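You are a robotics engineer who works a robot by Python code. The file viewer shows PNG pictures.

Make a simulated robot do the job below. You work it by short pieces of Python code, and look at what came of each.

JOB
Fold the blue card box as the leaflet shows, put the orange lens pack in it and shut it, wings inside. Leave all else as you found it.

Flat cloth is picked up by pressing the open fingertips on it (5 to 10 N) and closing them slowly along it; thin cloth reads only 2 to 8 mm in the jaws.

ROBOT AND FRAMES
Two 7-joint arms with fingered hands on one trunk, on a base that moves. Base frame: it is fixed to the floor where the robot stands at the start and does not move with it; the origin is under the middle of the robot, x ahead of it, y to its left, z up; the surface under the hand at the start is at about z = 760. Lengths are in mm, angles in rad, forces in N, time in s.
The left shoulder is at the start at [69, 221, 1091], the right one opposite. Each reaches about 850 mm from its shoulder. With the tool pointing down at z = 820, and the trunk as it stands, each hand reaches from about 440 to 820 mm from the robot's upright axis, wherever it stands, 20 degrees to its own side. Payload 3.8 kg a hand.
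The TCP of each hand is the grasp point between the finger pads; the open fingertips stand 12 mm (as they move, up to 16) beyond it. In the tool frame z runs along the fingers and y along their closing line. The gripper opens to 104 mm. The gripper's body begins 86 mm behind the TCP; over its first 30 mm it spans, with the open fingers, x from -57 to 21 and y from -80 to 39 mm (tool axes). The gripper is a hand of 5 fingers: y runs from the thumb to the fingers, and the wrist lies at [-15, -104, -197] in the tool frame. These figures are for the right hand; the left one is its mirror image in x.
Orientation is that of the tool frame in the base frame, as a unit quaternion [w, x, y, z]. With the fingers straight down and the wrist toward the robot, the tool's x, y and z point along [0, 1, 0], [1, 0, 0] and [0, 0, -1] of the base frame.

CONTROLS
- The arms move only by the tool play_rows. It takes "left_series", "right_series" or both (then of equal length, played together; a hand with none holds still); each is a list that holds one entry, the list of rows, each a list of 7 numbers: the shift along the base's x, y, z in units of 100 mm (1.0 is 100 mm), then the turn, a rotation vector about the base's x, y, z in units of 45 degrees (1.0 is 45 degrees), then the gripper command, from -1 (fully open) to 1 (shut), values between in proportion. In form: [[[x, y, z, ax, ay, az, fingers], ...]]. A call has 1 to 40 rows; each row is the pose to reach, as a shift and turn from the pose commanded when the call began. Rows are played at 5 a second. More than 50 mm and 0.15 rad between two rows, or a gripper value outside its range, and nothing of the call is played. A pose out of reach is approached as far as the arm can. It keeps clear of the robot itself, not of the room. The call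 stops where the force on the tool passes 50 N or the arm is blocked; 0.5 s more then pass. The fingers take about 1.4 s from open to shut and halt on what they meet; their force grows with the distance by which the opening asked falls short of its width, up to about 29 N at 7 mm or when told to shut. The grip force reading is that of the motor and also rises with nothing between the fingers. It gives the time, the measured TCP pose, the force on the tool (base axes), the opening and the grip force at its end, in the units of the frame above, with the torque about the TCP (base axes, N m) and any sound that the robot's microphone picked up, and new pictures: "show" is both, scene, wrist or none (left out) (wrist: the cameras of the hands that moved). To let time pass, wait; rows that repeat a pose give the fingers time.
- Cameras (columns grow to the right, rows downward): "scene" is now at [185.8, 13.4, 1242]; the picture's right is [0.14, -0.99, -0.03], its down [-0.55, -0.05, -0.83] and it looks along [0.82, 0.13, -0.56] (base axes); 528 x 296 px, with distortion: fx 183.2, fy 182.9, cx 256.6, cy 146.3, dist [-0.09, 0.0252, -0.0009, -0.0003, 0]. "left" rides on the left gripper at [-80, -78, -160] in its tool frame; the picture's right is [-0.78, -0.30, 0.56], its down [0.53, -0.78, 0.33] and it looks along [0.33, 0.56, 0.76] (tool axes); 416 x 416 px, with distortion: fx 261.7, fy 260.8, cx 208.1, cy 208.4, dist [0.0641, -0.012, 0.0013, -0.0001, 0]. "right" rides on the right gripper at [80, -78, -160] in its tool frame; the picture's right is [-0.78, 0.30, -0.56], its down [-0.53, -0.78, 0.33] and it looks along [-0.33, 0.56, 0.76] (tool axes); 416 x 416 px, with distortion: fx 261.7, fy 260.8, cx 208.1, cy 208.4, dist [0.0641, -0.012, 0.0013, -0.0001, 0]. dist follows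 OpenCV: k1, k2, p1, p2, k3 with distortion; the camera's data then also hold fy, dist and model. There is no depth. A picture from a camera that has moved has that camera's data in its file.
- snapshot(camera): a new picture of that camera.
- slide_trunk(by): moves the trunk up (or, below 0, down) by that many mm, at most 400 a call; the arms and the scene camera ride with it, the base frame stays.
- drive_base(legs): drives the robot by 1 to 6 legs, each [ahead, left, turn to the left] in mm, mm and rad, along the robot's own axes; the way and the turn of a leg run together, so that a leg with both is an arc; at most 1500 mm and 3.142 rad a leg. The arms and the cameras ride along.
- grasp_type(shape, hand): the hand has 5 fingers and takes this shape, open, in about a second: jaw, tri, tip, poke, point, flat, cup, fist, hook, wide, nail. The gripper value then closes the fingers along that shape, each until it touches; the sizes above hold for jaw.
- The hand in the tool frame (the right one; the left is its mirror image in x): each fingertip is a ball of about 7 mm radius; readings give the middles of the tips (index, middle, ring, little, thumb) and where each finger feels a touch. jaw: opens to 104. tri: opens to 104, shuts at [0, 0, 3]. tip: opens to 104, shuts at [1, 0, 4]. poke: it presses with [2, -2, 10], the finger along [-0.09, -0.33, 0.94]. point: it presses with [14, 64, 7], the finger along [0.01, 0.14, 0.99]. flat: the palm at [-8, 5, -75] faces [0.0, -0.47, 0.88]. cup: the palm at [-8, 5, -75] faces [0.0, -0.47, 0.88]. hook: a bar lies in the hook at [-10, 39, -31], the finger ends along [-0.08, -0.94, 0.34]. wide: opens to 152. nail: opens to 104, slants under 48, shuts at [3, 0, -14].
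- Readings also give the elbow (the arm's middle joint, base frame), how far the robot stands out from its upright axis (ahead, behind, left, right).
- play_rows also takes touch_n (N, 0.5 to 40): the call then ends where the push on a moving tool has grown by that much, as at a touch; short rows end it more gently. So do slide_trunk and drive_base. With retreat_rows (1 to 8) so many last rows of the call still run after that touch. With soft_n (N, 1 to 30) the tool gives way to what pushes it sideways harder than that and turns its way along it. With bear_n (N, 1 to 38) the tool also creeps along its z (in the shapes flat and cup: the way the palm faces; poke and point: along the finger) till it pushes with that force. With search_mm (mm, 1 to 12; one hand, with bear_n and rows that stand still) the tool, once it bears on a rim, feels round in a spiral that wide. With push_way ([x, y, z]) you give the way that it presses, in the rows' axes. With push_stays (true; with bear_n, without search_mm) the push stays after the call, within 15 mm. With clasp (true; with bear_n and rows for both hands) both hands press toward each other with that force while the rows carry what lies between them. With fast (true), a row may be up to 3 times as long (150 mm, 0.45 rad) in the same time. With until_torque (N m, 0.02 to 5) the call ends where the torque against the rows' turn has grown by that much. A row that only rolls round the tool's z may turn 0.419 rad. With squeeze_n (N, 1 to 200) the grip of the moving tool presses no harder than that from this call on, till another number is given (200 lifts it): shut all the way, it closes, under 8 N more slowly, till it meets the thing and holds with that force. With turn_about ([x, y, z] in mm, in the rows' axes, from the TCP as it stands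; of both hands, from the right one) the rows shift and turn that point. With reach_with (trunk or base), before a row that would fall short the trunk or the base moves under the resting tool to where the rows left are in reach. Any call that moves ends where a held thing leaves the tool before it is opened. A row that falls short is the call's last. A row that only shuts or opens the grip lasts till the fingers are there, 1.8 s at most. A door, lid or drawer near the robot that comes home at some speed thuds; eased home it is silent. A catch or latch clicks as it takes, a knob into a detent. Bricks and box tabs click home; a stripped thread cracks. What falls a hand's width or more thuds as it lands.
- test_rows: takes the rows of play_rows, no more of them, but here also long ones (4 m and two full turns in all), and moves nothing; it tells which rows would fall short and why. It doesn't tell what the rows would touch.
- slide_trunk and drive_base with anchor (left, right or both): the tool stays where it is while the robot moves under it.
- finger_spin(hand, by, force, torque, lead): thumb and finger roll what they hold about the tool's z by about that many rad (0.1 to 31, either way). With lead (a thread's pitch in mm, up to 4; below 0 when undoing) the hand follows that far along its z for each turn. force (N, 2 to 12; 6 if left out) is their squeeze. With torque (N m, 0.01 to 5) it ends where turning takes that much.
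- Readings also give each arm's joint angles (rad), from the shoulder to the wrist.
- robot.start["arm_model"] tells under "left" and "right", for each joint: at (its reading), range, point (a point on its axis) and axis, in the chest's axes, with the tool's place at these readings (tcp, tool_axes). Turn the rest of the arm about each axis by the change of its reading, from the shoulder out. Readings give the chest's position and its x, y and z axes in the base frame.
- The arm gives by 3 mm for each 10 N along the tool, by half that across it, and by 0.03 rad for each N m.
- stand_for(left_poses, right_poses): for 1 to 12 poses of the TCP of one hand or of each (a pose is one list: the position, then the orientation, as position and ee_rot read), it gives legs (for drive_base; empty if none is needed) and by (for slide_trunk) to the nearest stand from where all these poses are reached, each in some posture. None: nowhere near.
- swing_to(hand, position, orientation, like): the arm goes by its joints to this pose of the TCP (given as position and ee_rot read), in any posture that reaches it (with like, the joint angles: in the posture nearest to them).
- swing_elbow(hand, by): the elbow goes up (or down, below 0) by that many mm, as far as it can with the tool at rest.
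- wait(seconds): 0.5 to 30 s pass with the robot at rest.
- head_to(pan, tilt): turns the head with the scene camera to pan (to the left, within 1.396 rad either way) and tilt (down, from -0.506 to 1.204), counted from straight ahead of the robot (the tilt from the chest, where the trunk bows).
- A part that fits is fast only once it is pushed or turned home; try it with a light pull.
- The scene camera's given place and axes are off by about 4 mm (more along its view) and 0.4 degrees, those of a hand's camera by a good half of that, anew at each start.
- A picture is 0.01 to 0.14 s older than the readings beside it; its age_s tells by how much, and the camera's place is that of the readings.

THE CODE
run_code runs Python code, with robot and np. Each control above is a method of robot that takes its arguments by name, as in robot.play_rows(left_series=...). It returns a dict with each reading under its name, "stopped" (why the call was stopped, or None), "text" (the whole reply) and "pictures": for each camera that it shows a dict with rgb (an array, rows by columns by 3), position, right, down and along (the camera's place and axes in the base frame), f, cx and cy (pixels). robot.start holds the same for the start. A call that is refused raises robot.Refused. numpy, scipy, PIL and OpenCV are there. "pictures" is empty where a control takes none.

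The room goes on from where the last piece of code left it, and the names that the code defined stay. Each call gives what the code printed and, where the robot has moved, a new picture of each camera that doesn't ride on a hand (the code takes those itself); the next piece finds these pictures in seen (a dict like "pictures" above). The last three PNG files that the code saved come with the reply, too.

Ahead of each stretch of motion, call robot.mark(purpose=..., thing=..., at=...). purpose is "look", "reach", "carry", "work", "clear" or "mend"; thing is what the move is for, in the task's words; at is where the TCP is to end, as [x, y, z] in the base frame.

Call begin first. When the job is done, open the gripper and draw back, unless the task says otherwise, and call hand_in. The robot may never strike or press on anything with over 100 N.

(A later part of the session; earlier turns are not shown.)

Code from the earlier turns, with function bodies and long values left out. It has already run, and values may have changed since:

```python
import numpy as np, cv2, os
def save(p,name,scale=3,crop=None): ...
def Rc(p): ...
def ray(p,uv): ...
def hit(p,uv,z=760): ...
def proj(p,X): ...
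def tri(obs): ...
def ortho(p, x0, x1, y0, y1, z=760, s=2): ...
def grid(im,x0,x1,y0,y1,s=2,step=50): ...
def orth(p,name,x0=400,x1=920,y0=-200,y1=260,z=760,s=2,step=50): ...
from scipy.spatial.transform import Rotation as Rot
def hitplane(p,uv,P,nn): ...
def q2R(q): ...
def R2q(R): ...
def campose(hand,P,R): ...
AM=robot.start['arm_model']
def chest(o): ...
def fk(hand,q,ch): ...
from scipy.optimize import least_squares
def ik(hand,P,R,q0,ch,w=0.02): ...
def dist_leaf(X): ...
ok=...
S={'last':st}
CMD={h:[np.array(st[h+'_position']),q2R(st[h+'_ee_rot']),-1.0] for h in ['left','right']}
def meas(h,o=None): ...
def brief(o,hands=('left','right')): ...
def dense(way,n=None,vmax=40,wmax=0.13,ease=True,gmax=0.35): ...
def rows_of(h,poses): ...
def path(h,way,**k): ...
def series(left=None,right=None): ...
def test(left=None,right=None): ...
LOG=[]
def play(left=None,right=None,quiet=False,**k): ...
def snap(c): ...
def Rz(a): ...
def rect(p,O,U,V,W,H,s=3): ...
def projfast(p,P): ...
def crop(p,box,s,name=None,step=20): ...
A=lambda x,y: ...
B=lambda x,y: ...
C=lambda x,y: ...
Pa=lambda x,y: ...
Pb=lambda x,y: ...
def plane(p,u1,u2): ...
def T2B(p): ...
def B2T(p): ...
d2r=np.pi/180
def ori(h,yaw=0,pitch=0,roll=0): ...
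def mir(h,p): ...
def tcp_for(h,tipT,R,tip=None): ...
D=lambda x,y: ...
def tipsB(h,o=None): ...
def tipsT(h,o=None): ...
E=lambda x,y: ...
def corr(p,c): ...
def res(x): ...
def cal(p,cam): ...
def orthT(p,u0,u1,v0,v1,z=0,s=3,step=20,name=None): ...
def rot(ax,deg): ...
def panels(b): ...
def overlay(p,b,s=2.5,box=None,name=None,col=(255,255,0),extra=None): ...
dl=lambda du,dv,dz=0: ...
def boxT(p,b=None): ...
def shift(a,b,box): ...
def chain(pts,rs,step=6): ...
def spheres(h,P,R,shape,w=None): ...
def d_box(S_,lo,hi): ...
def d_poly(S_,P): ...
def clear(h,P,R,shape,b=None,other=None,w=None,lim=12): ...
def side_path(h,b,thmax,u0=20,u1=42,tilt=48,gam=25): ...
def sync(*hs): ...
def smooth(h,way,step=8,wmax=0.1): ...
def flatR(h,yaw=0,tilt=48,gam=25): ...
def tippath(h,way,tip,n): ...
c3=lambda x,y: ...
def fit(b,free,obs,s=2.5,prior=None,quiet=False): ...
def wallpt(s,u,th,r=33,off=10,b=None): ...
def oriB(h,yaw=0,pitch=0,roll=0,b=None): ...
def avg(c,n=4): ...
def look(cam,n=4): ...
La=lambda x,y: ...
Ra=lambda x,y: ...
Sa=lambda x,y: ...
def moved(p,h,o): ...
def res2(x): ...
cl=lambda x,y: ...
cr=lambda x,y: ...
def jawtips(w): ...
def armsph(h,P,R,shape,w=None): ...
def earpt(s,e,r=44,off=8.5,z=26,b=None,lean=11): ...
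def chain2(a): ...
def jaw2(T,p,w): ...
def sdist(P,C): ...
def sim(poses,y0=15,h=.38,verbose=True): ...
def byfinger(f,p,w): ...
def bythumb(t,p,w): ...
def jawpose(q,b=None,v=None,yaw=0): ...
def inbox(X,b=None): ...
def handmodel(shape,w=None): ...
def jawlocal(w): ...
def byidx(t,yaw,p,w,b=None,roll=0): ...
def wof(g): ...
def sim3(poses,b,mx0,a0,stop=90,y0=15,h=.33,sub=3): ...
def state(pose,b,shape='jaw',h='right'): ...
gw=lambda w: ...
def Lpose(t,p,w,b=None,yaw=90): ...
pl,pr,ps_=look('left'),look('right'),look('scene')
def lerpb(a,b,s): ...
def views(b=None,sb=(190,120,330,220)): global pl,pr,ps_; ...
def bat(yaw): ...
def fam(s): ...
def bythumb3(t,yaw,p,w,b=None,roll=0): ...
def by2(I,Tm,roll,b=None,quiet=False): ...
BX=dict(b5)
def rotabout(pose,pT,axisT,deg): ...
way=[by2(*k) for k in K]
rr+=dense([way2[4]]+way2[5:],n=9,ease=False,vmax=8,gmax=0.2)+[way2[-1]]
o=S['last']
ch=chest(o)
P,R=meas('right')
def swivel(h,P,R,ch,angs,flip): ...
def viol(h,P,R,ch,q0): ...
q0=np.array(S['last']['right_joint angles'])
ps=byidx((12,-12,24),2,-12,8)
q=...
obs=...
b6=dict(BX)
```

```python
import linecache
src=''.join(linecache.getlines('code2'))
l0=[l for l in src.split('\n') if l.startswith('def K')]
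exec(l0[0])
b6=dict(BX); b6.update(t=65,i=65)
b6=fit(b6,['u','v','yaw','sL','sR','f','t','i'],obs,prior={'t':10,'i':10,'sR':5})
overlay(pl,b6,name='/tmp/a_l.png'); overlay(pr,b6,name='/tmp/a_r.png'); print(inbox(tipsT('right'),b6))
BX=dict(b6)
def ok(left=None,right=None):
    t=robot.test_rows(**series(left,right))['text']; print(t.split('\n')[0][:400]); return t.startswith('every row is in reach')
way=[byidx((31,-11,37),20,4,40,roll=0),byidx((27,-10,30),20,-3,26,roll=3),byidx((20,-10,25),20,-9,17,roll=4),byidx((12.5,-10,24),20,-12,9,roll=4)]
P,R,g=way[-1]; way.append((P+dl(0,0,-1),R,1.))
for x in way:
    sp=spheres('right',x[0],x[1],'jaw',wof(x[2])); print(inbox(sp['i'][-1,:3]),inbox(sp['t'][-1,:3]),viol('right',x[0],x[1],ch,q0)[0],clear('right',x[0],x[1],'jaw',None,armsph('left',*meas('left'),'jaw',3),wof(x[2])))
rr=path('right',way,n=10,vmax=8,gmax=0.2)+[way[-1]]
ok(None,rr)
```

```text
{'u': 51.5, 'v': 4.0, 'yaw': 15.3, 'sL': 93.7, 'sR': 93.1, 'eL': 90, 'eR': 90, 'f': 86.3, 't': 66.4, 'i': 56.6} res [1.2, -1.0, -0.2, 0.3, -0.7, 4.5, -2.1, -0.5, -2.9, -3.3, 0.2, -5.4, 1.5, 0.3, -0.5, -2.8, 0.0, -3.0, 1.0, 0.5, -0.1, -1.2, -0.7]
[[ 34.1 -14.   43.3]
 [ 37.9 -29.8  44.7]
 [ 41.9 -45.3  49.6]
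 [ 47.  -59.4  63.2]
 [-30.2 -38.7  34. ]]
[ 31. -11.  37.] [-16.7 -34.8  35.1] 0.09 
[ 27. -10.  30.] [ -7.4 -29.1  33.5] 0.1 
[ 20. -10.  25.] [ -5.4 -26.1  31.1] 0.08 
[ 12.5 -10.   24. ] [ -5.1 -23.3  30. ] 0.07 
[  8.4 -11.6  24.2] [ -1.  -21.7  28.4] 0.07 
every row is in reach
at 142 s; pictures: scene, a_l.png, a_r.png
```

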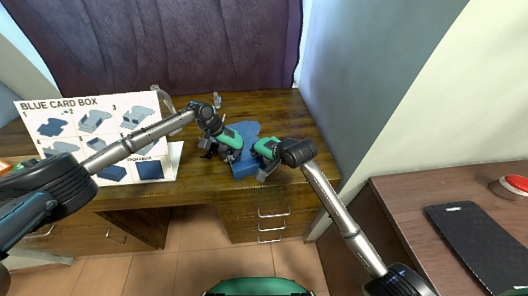

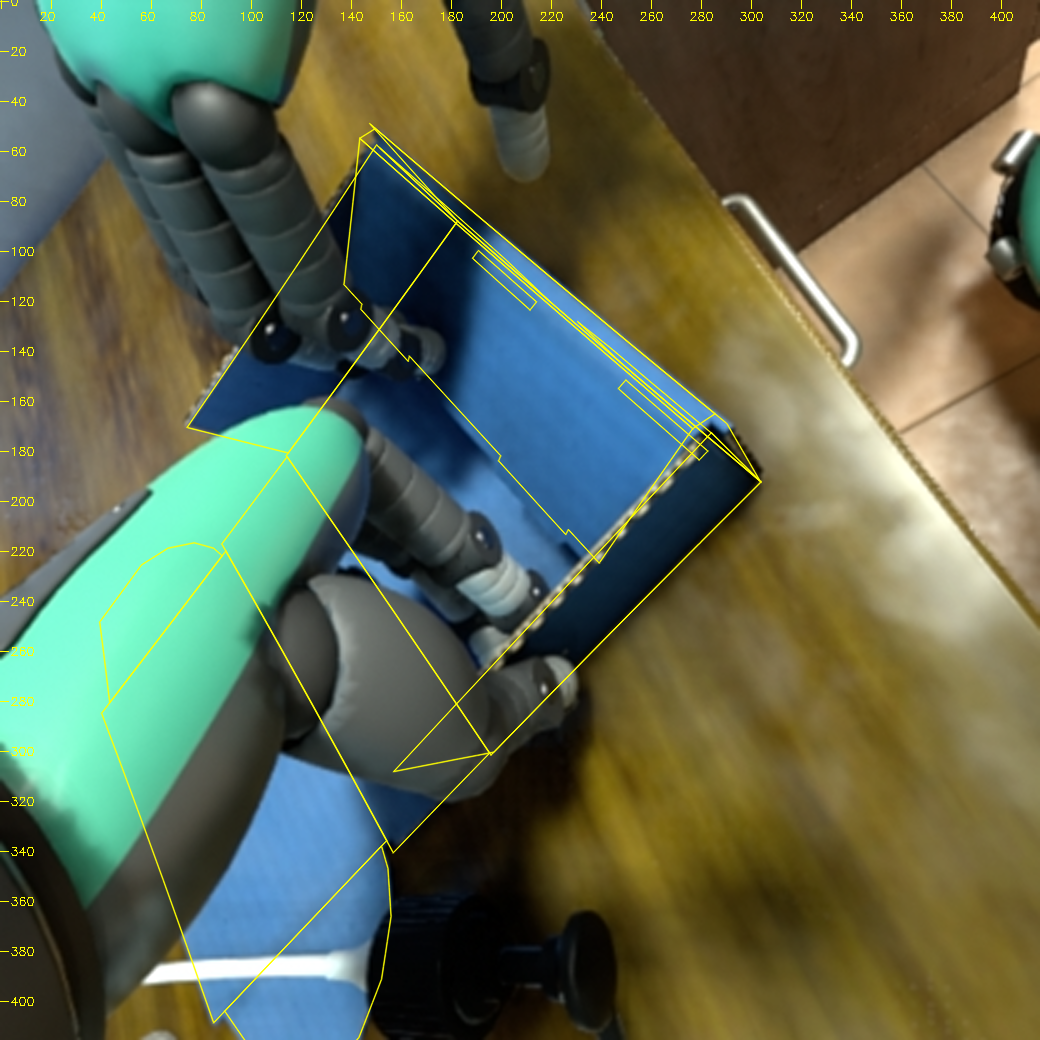

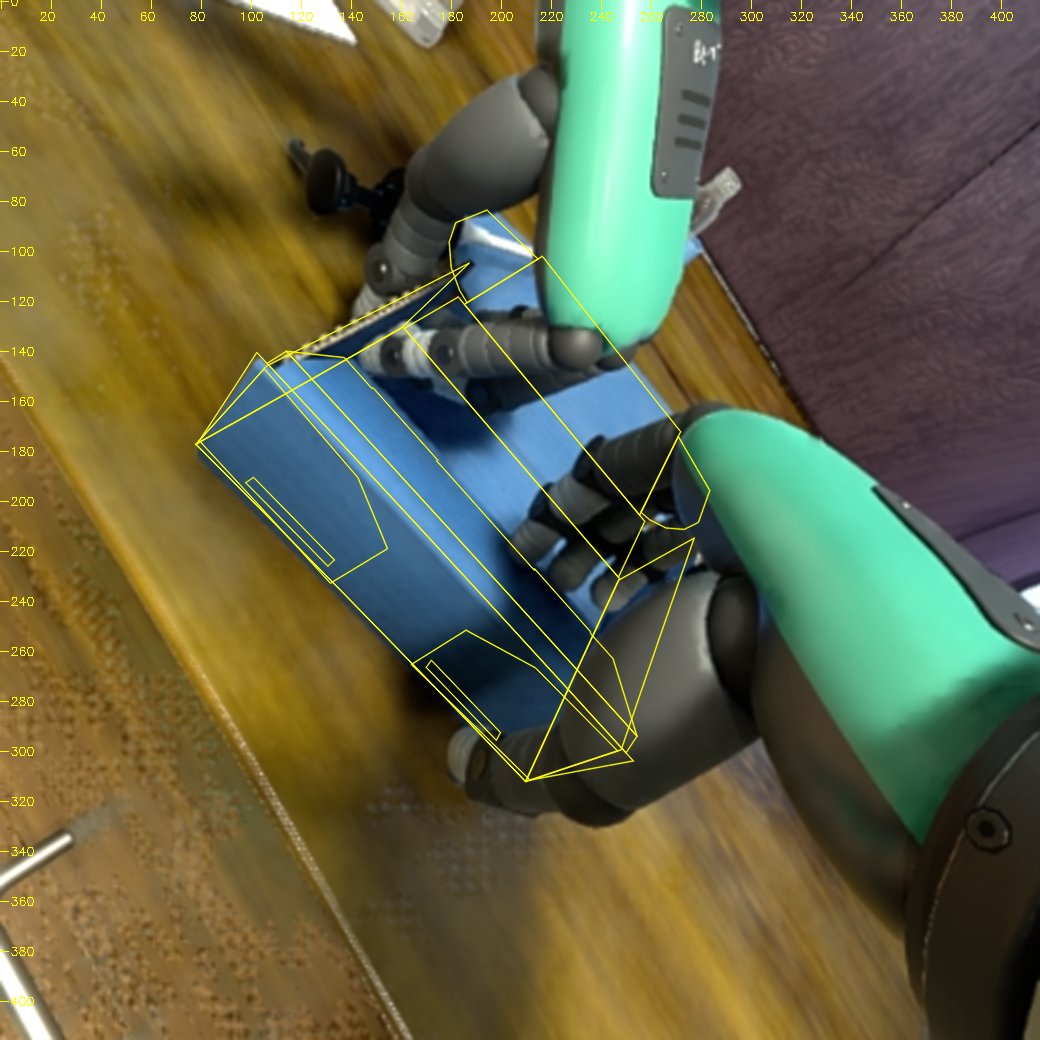

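```python
way=[byidx((31,-11,37),20,4,40,roll=0),byidx((27,-10,30),20,-3,28,roll=3),byidx((20,-10,25),20,-9,20,roll=4),byidx((12.5,-10,24),20,-12,12,roll=4)]
P,R,g=way[-1]; way.append((P+dl(0,0,-1),R,1.))
rr=path('right',way,n=10,vmax=8,gmax=0.2)+[way[-1]]
if ok(None,rr):
    robot.mark(purpose='work',thing='blue card box: inner wall out against the ears, tabs into the slots',at=[float(x) for x in rr[-1][0]])
    o=play(None,rr,squeeze_n=28); brief(o,['left'])
    BX.update(f=90,t=90,i=90,sR=90)
    print(inbox(tipsT('left')),inbox(tipsT('right')))
    views(BX,(190,110,330,210))
```

```text
every row is in reach
t 144.9 stopped None {}
  right [463.4, -8.9, 788.5] [-0.076, 0.404, 0.908, -0.086] F [-4.1, -4.4, 2.0] T [-0.02, -0.04, -0.04] w 25.2 g 17.6 elb [164.9, -230.3, 924.6]
   > left_touch: [[-7.6, -2.2, 4.2], [5.9, -6.0, 6.0], -, -, [-0.2, -7.7, 1.4]]
   > right_touch: [[7.2, 15.9, 6.0], -, -, -, [-0.8, -9.2, 0.1]]
   > right joints allow a turn about the tool's z of: [0.0, -1.396]
t 144.9 stopped None {}
  left [501.1, 100.3, 783.2] [-0.114, 0.991, 0.067, 0.008] F [1.9, 3.8, 9.9] T [0.0, -0.05, 0.12] w 0.2 g 28.1 elb [238.0, 347.6, 1040.4]
   > left_touch: [[-7.6, -2.2, 4.2], [5.9, -6.0, 6.0], -, -, [-0.2, -7.7, 1.4]]
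   > right_touch: [[7.2, 15.9, 6.0], -, -, -, [-0.8, -9.2, 0.1]]
   > right joints allow a turn about the tool's z of: [0.0, -1.396]
[[ 69.4  70.4  18.6]
 [ 85.1  67.4  21.8]
 [102.9  65.9  27.5]
 [115.5  53.9  35.3]
 [ 78.4  79.8  23.2]] [[ 16.7  -7.4  21.8]
 [ 19.1 -25.6  22.2]
 [ 26.6 -39.   22.5]
 [ 37.  -52.6  33.1]
 [-12.6 -24.6  30.7]]
at 145 s; pictures: scene, a_l.png, a_r.png, a_s.png
```

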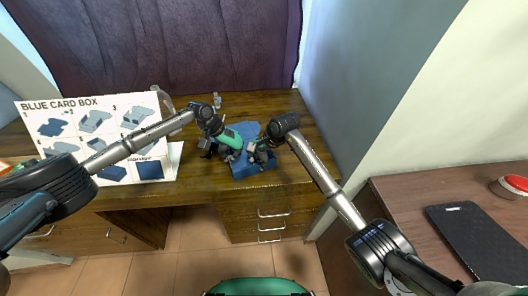

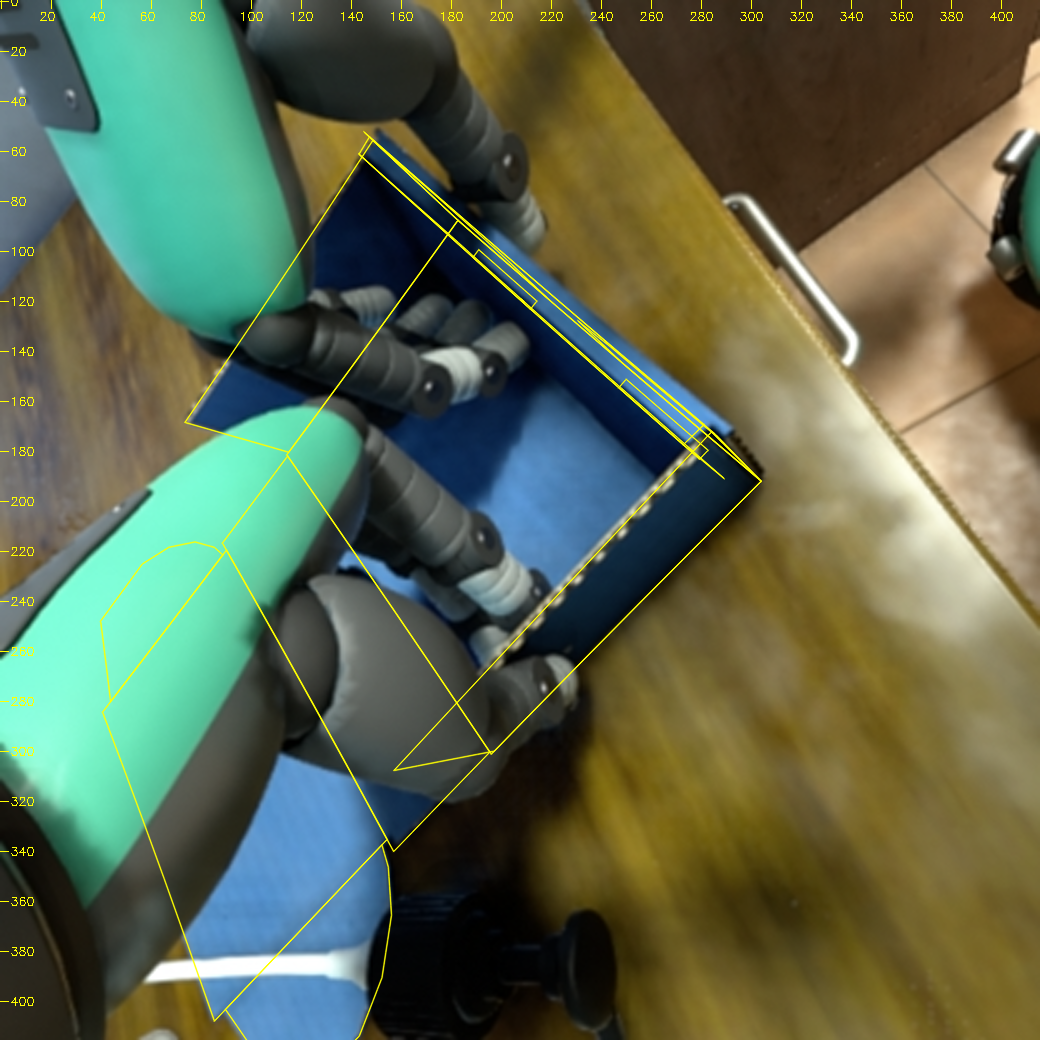

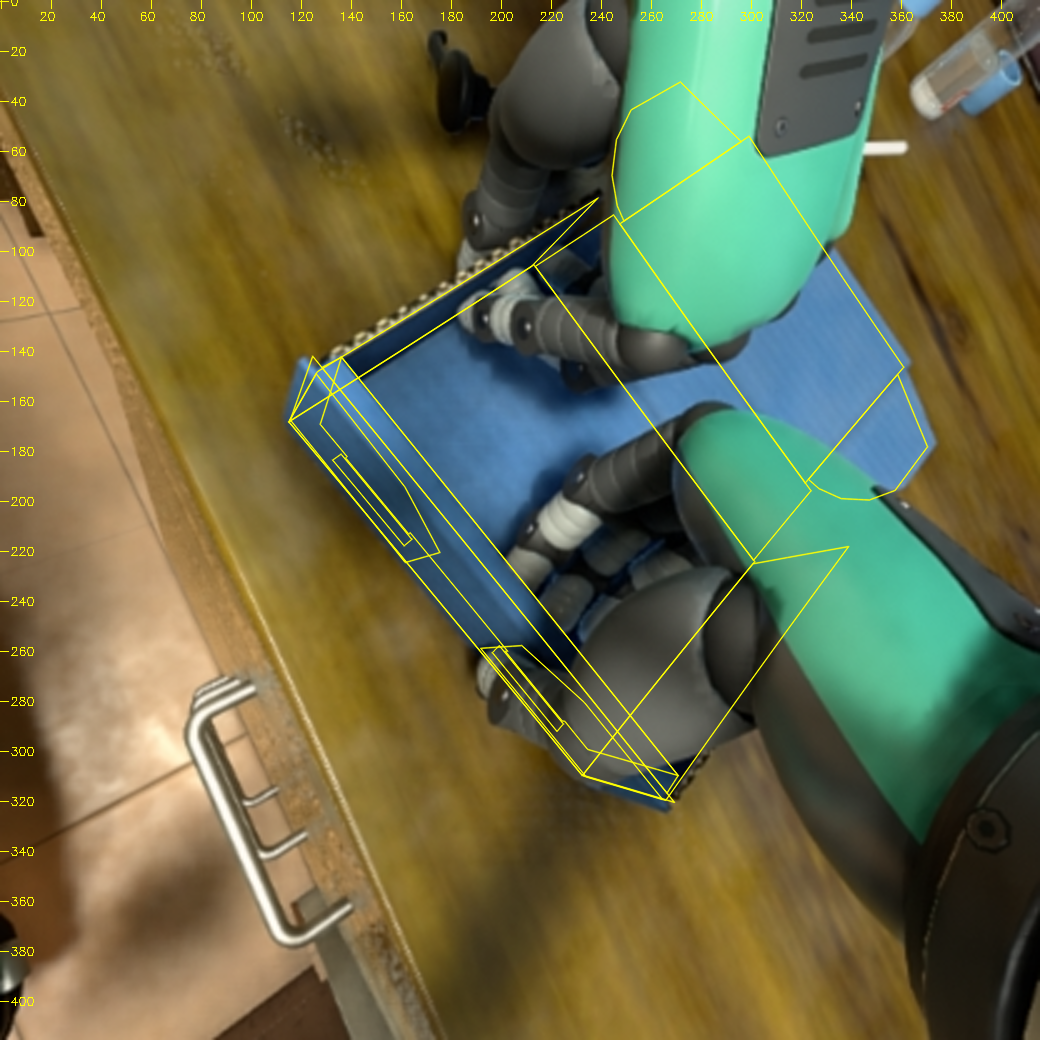

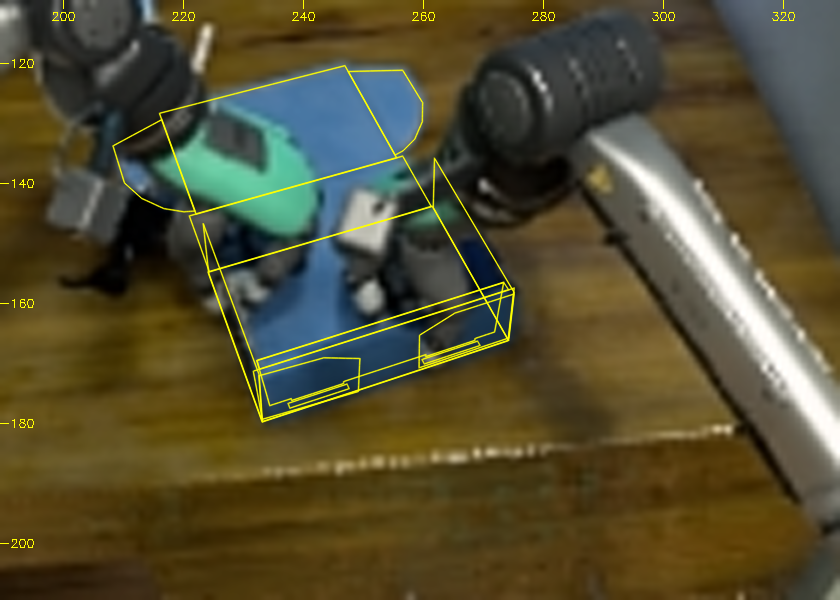

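```python
def dB(du,dv,dz,b=None): return dl(*(rot([0,0,1],(b or BX)['yaw'])@np.array([du,dv,dz],float)))
P,R,g=CMD['right']
rr=[(P+dB(-1,0,0.3),R,1.),(P+dB(-2,0,0.7),R,1.),(P+dB(-3,0,1),R,1.),(P+dB(-3,0,1),R,1.),(P+dB(-3,0,1),R,1.)]
if ok(None,rr):
    robot.mark(purpose='work',thing='blue card box: press inner wall out against the ears',at=[float(x) for x in rr[-1][0]])
    o=play(None,rr,squeeze_n=200); brief(o,['left'])
    print(inbox(tipsT('right')))
    views(None,(190,110,330,210))
```

```text
every row is in reach
t 147.1 stopped None {}
  right [464.1, -9.6, 789.7] [-0.073, 0.406, 0.907, -0.084] F [-2.8, -5.8, 1.3] T [0.04, -0.09, -0.1] w 9.5 g 29.0 elb [163.0, -231.0, 922.3]
   > left_mean force: [2.18, 4.71, 10.8]
   > left_touch: [[-8.6, -1.2, 3.9], [9.5, -7.1, 3.6], -, -, [-0.1, -7.8, 0.9]]
   > right_mean force: [-2.3, -4.71, 1.86]
   > right_touch: [[7.5, 10.9, 4.7], [-8.4, 5.9, 5.2], -, -, [-0.6, -2.9, 0.0]]
   > right joints allow a turn about the tool's z of: [0.0, -1.396]
t 147.1 stopped None {}
  left [501.6, 102.0, 783.8] [-0.115, 0.991, 0.068, 0.008] F [1.9, 5.3, 10.6] T [-0.05, -0.03, 0.17] w 0.2 g 28.0 elb [234.3, 348.6, 1044.0]
   > left_mean force: [2.18, 4.71, 10.8]
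   > left_touch: [[-8.6, -1.2, 3.9], [9.5, -7.1, 3.6], -, -, [-0.1, -7.8, 0.9]]
   > right_mean force: [-2.3, -4.71, 1.86]
   > right_touch: [[7.5, 10.9, 4.7], [-8.4, 5.9, 5.2], -, -, [-0.6, -2.9, 0.0]]
   > right joints allow a turn about the tool's z of: [0.0, -1.396]
[[ 11.6  -9.7  23.3]
 [ 14.6 -28.4  24.5]
 [ 19.5 -42.5  25.3]
 [ 29.7 -56.4  36.3]
 [ -5.5 -22.3  29.7]]
at 147 s; pictures: scene, a_l.png, a_r.png, a_s.png
```

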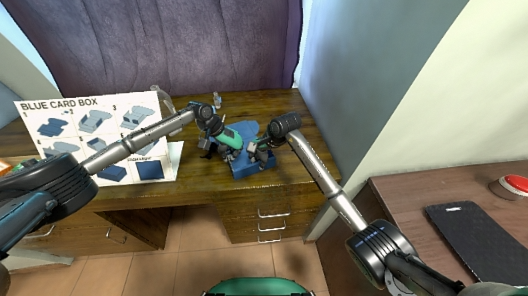

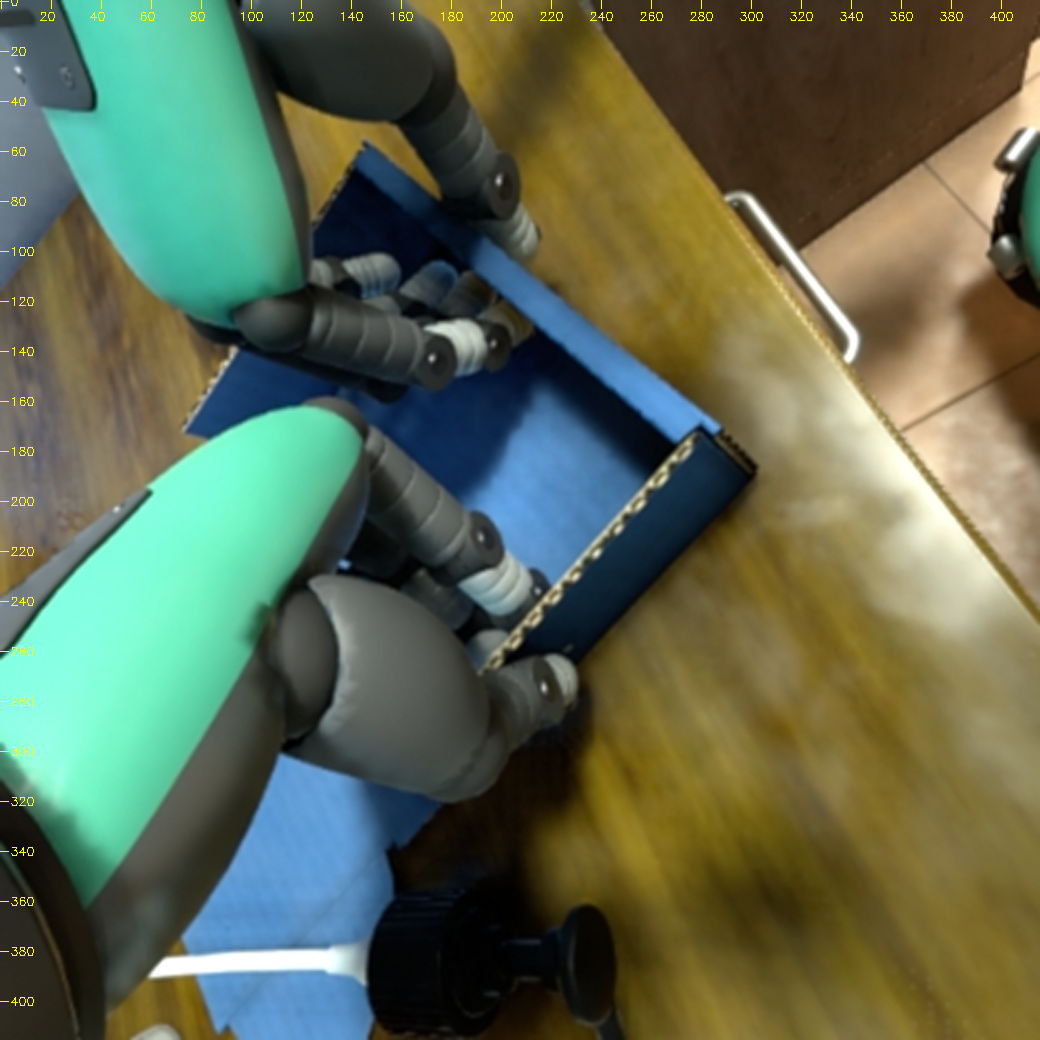

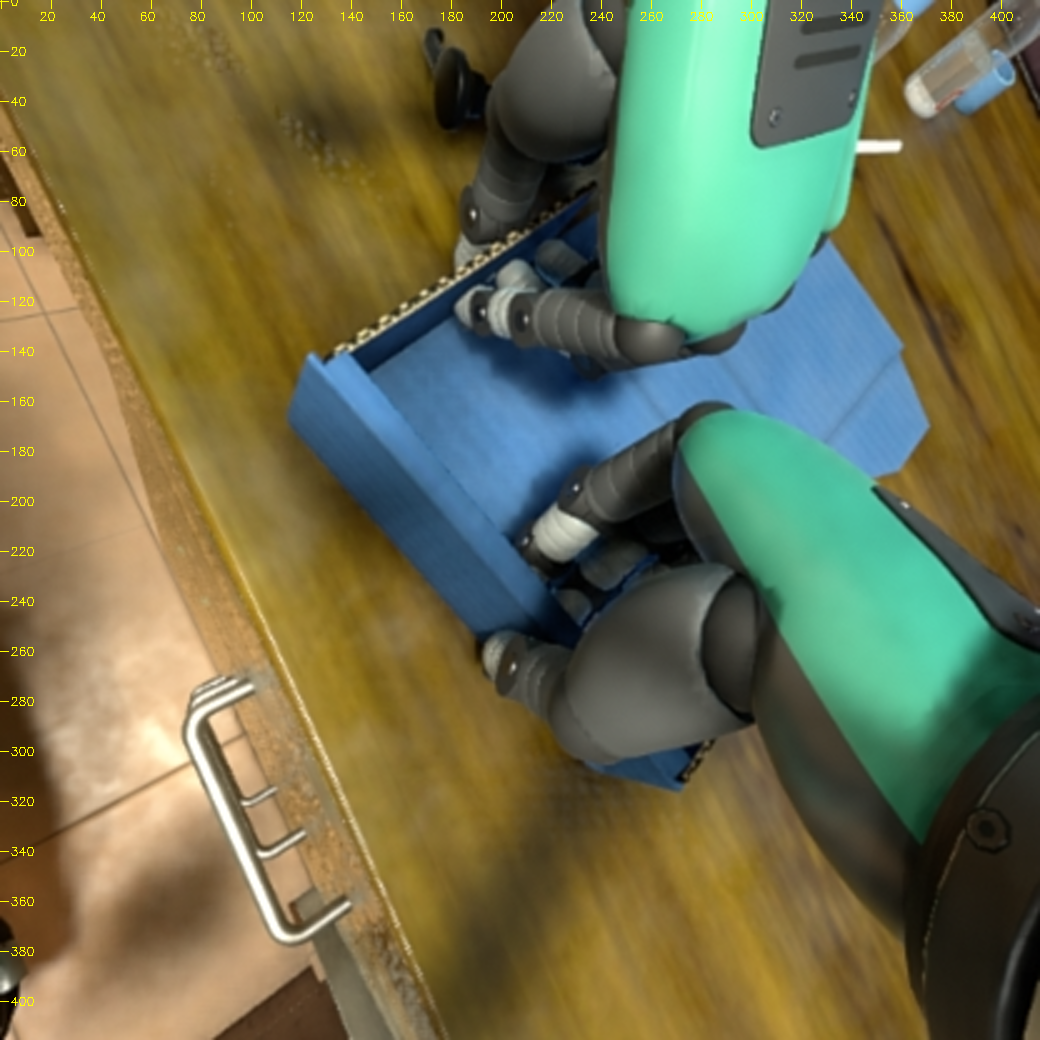

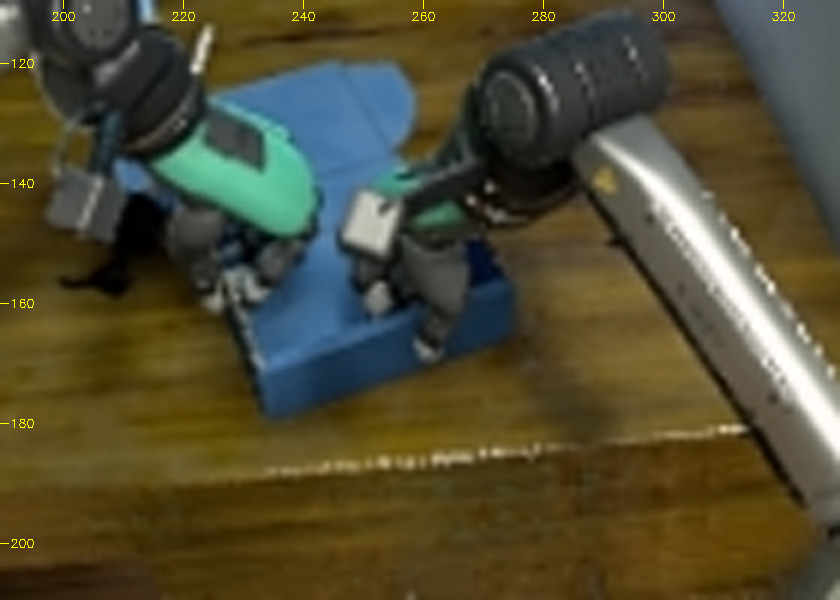

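```python
print(LOG[-1]['text']); print([k for k in LOG[-1].keys()])
for oo in LOG[-3:]: print([l for l in oo['text'].split('\n') if 'click' in l or 'sound' in l or 'heard' in l])
crop(pl,(200,110,320,210),8,'/tmp/c1.png'); crop(pr,(100,110,220,230),8,'/tmp/c2.png');
```

```text
time: 147.1
left_position: [501.6, 102.0, 783.8]
left_ee_rot: [-0.115, 0.991, 0.068, 0.008]
left_force: [1.9, 5.3, 10.6]
left_mean force: [2.18, 4.71, 10.8]
left_torque: [-0.05, -0.03, 0.17]
left_gripper_width: 0.2
left_grip_force: 28.0
left_shape: jaw
left_fingertips: [[-7.1, 0.2, 4.4], [10.7, -1.4, 2.2], [26.8, -5.1, -2.4], [42.1, 1.6, -11.4], [-0.5, -11.8, 2.7]]
left_touch: [[-8.6, -1.2, 3.9], [9.5, -7.1, 3.6], -, -, [-0.1, -7.8, 0.9]]
left_joint angles: [1.155, 0.548, -1.248, 1.302, 1.41, -1.154, -0.815]
left_elbow: [234.3, 348.6, 1044.0]
right_position: [464.1, -9.6, 789.7]
right_ee_rot: [-0.073, 0.406, 0.907, -0.084]
right_force: [-2.8, -5.8, 1.3]
right_mean force: [-2.3, -4.71, 1.86]
right_torque: [0.04, -0.09, -0.1]
right_gripper_width: 9.5
right_grip_force: 29.0
right_shape: jaw
right_fingertips: [[6.6, 14.5, 3.8], [-11.9, 10.6, 2.2], [-26.8, 9.9, 0.6], [-42.6, 12.1, -12.2], [0.9, -6.8, 1.5]]
right_touch: [[7.5, 10.9, 4.7], [-8.4, 5.9, 5.2], -, -, [-0.6, -2.9, 0.0]]
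right_joint angles: [0.604, 0.089, -0.531, 1.529, -2.686, 1.487, 3.007]
right_elbow: [163.0, -231.0, 922.3]
right joints allow a turn about the tool's z of: [0.0, -1.396]
trunk travel left (down, up): [-245.0, 211.0]
robot x, y, heading: [-40.3, -1.2, 0.002]
stands out: [605.0, 355.0, 425.0, 304.0]
chest position: [-36.6, -0.8, 1174.2]
chest axes: [[0.9931, 0.0001, -0.1168], [-0.0001, 1.0, 0.0002], [0.1168, -0.0002, 0.9931]]
head pan, tilt: [0.0, 0.721]
['stopped', 'text', 'time', 'left_position', 'left_ee_rot', 'left_force', 'left_mean force', 'left_torque', 'left_gripper_width', 'left_grip_force', 'left_shape', 'left_fingertips', 'left_touch', 'left_joint angles', 'left_elbow', 'right_position', 'right_ee_rot', 'right_force', 'right_mean force', 'right_torque', 'right_gripper_width', 'right_grip_force', 'right_shape', 'right_fingertips', 'right_touch', 'right_joint angles', 'right_elbow', "right joints allow a turn about the tool's z of", 'trunk travel left (down, up)', 'robot x, y, heading', 'stands out', 'chest position', 'chest axes', 'head pan, tilt', 'pictures']
[]
[]
[]
at 147 s; pictures: c1.png, c2.png
```

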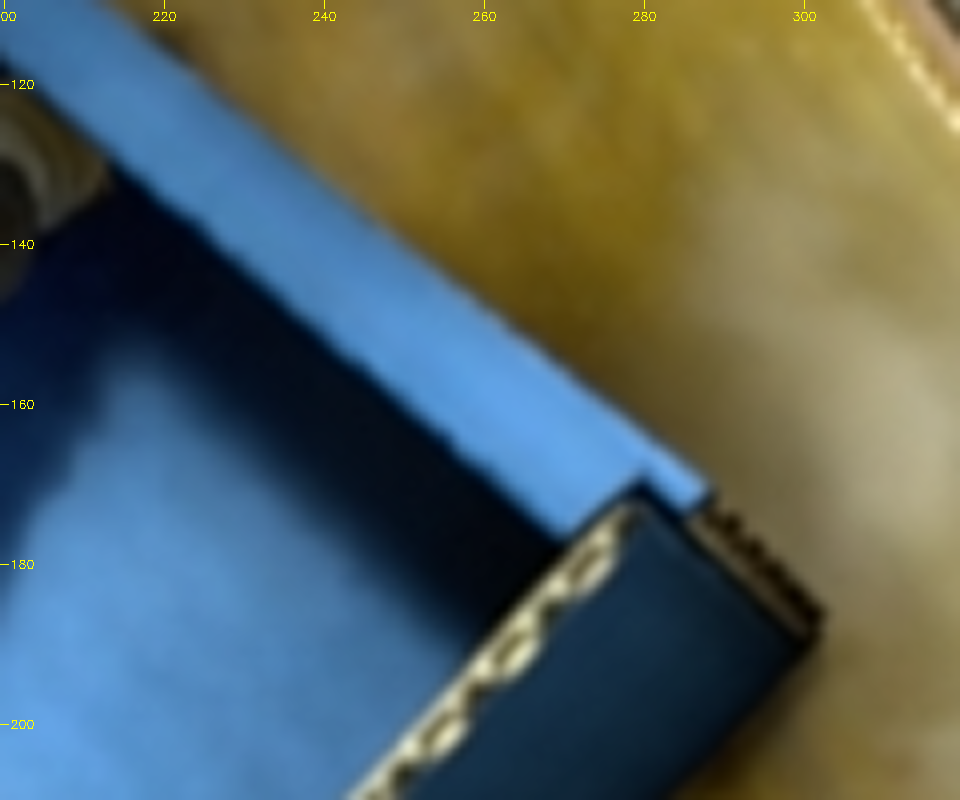

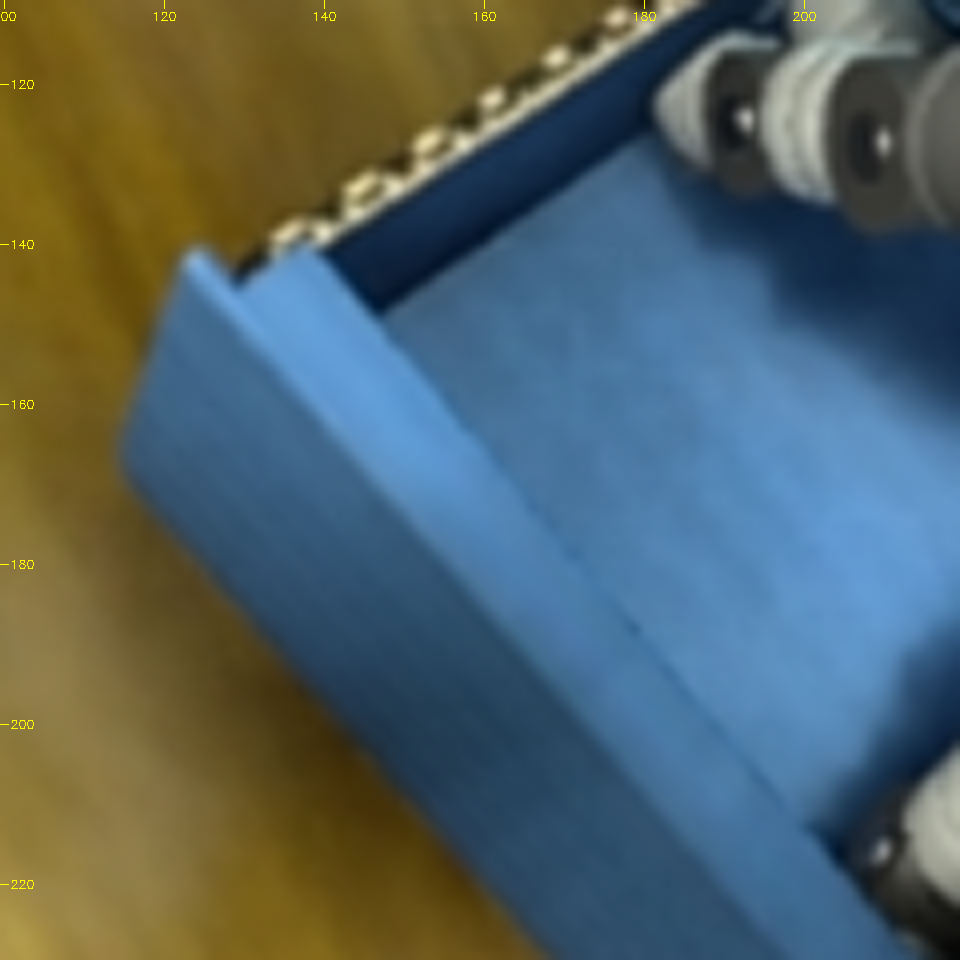

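```python
P,R,g=CMD['right']
rr=[(P+dB(0,0,-z),R,1.) for z in (1.5,3.5,5.5,7.5,9,9)]
if ok(None,rr):
    robot.mark(purpose='work',thing='blue card box: press the inner wall down, tabs into the slots',at=[float(x) for x in rr[-1][0]])
    o=play(None,rr); brief(o,['left'])
    print(inbox(tipsT('right')))
    views(None,(190,110,330,210))
```

```text
every row is in reach
t 148.4 stopped None {}
  right [465.1, -10.7, 788.2] [-0.07, 0.406, 0.908, -0.079] F [-2.0, -6.4, 16.4] T [0.07, -0.15, -0.09] w 10.1 g 29.1 elb [163.0, -234.2, 920.1]
   > left_touch: [[-8.3, -1.8, 4.4], [10.0, -7.4, 3.5], -, -, [-0.2, -7.9, 0.1]]
   > right_touch: [[7.4, 9.7, 4.6], [-7.9, 5.3, 6.4], -, -, [-0.5, -3.0, 0.9]]
   > right joints allow a turn about the tool's z of: [0.0, -1.396]
t 148.4 stopped None {}
  left [501.4, 102.1, 783.8] [-0.113, 0.991, 0.068, 0.009] F [4.2, 4.4, 10.1] T [-0.02, -0.03, 0.16] w 0.2 g 27.6 elb [234.7, 348.5, 1040.2]
   > left_touch: [[-8.3, -1.8, 4.4], [10.0, -7.4, 3.5], -, -, [-0.2, -7.9, 0.1]]
   > right_touch: [[7.4, 9.7, 4.6], [-7.9, 5.3, 6.4], -, -, [-0.5, -3.0, 0.9]]
   > right joints allow a turn about the tool's z of: [0.0, -1.396]
[[ 12.5 -12.2  22.6]
 [ 14.1 -29.6  24.3]
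 [ 20.  -43.9  23.9]
 [ 30.1 -57.8  35. ]
 [ -5.5 -24.1  27.8]]
at 148 s; pictures: scene, a_l.png, a_r.png, a_s.png
```

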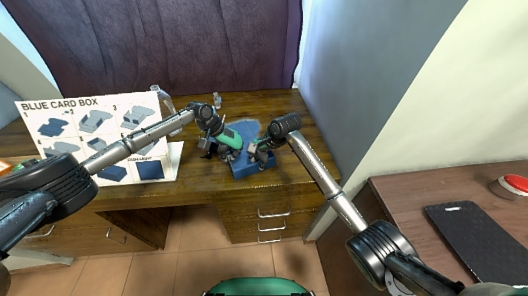

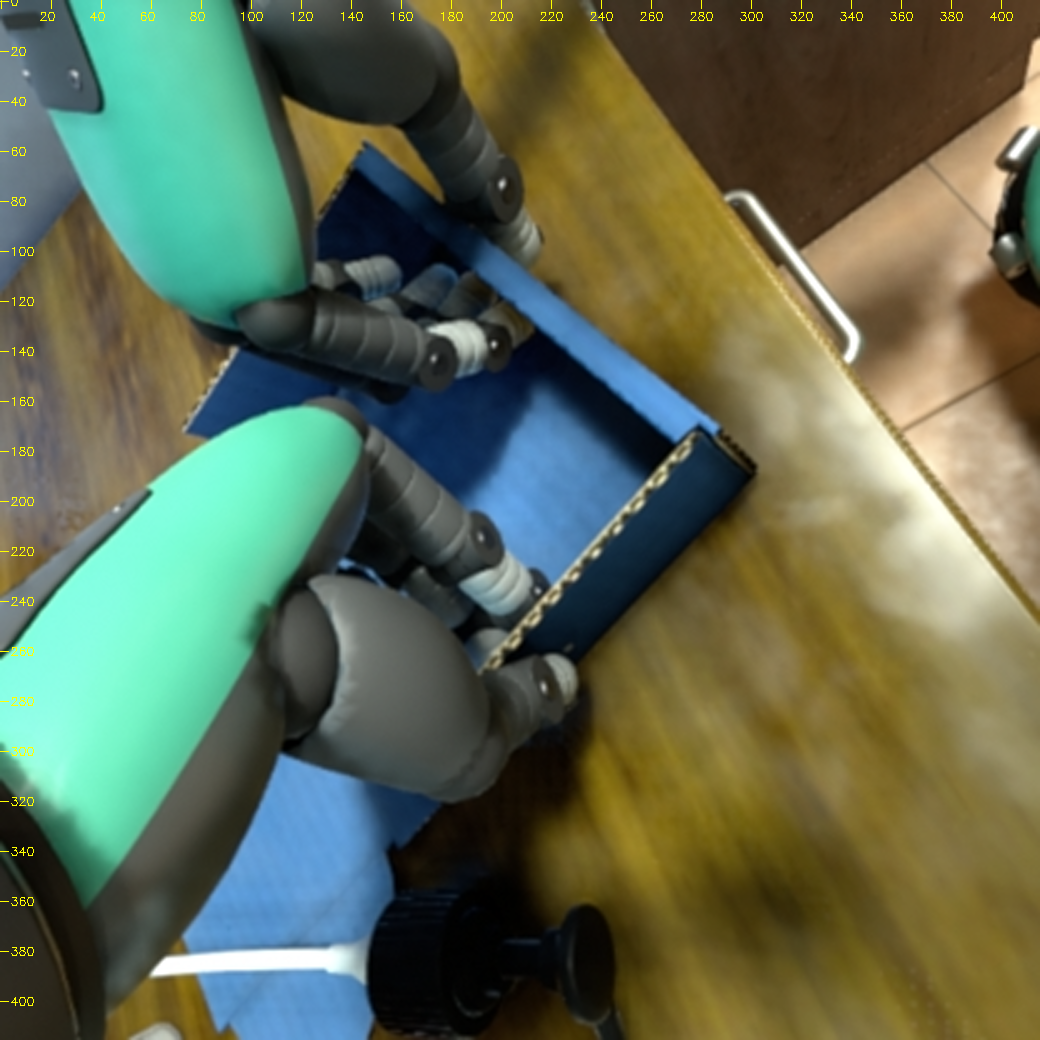

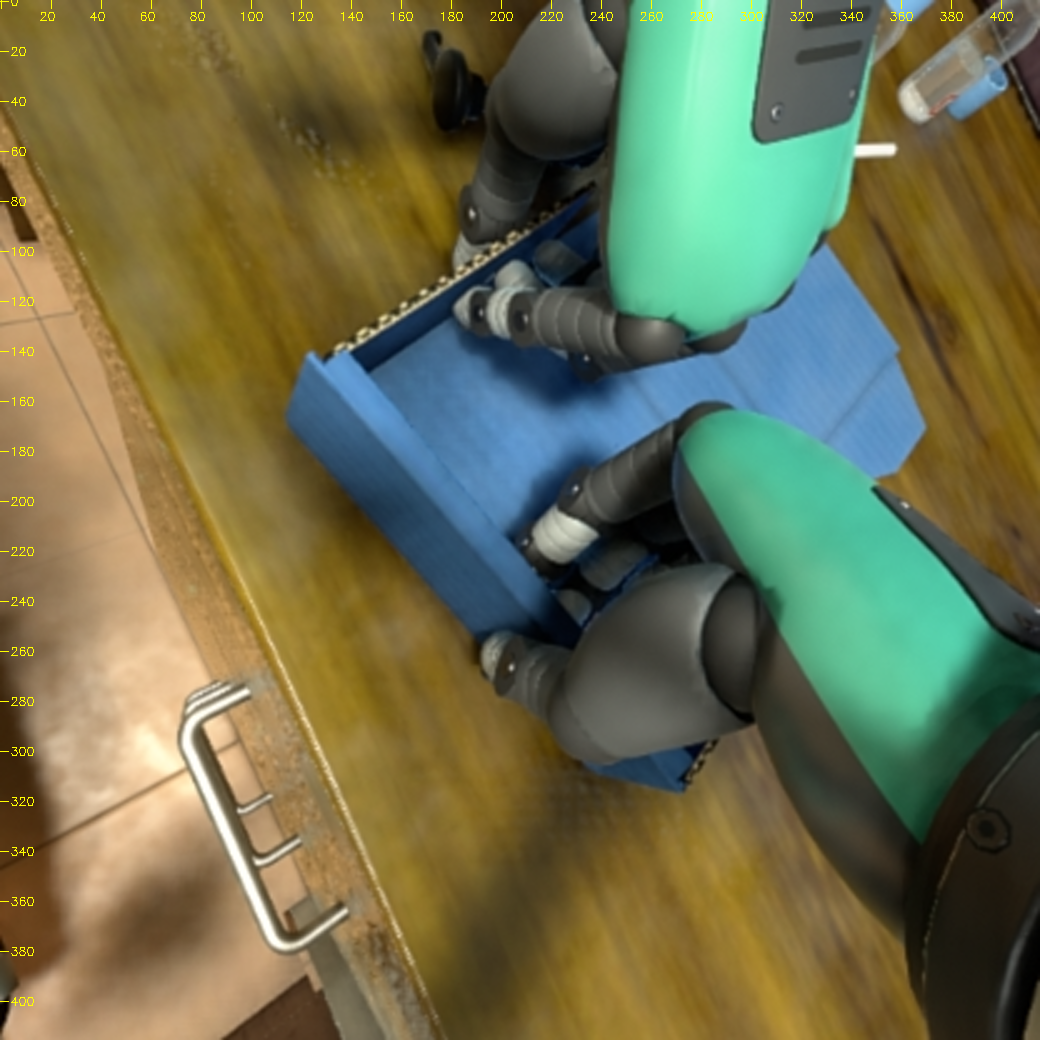

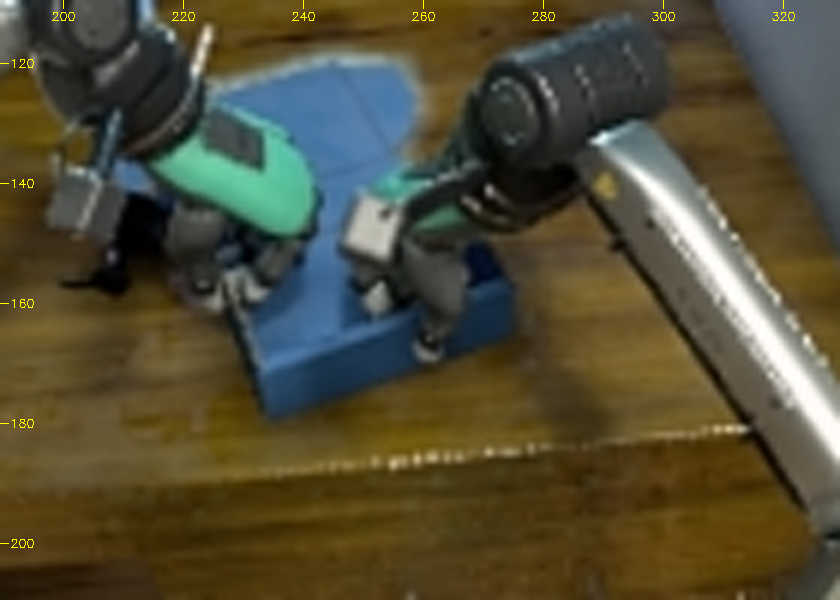

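```python
P,R,g=CMD['right']
rr=[(P,R,1.)]*10
robot.mark(purpose='work',thing='blue card box: press the inner wall down, tabs into the slots',at=[float(x) for x in meas('right')[0]+[0,0,-4]])
o=play(None,rr,squeeze_n=17,bear_n=27,push_way=[0,0,-1]); brief(o,['left'])
print(inbox(tipsT('right')))
views(None,(190,110,330,210))
```

```text
(cmd reset to measured) right
t 150.6 stopped None {}
  right [465.9, -6.5, 774.5] [-0.071, 0.405, 0.908, -0.076] F [-1.7, -2.4, 25.7] T [0.16, -0.12, -0.06] w 11.2 g 17.0 elb [161.3, -229.6, 921.2]
   > left_mean force: [4.27, 3.86, 9.53]
   > left_touch: [[-8.1, -1.9, 5.0], [9.6, -7.4, 3.3], -, -, [-0.5, -7.9, 0.8]]
   > right_mean force: [-1.43, -3.71, 19.59]
   > right_touch: [[4.5, 8.8, 6.1], [-8.7, 1.0, 2.7], -, -, [2.2, -5.0, 0.4]]
   > right joints allow a turn about the tool's z of: [0.0, -1.222]
t 150.6 stopped None {}
  left [501.1, 102.3, 784.0] [-0.113, 0.991, 0.068, 0.009] F [4.9, 4.1, 8.8] T [-0.05, -0.05, 0.18] w 0.2 g 27.8 elb [238.5, 351.1, 1040.2]
   > left_mean force: [4.27, 3.86, 9.53]
   > left_touch: [[-8.1, -1.9, 5.0], [9.6, -7.4, 3.3], -, -, [-0.5, -7.9, 0.8]]
   > right_mean force: [-1.43, -3.71, 19.59]
   > right_touch: [[4.5, 8.8, 6.1], [-8.7, 1.0, 2.7], -, -, [2.2, -5.0, 0.4]]
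   > right joints allow a turn about the tool's z of: [0.0, -1.222]
[[ 10.7  -9.3  10.6]
 [ 14.9 -25.8  10.6]
 [ 22.4 -40.2  10.2]
 [ 32.5 -54.2  21.2]
 [ -5.7 -18.2  14.9]]
at 151 s; pictures: scene, a_l.png, a_r.png, a_s.png
```

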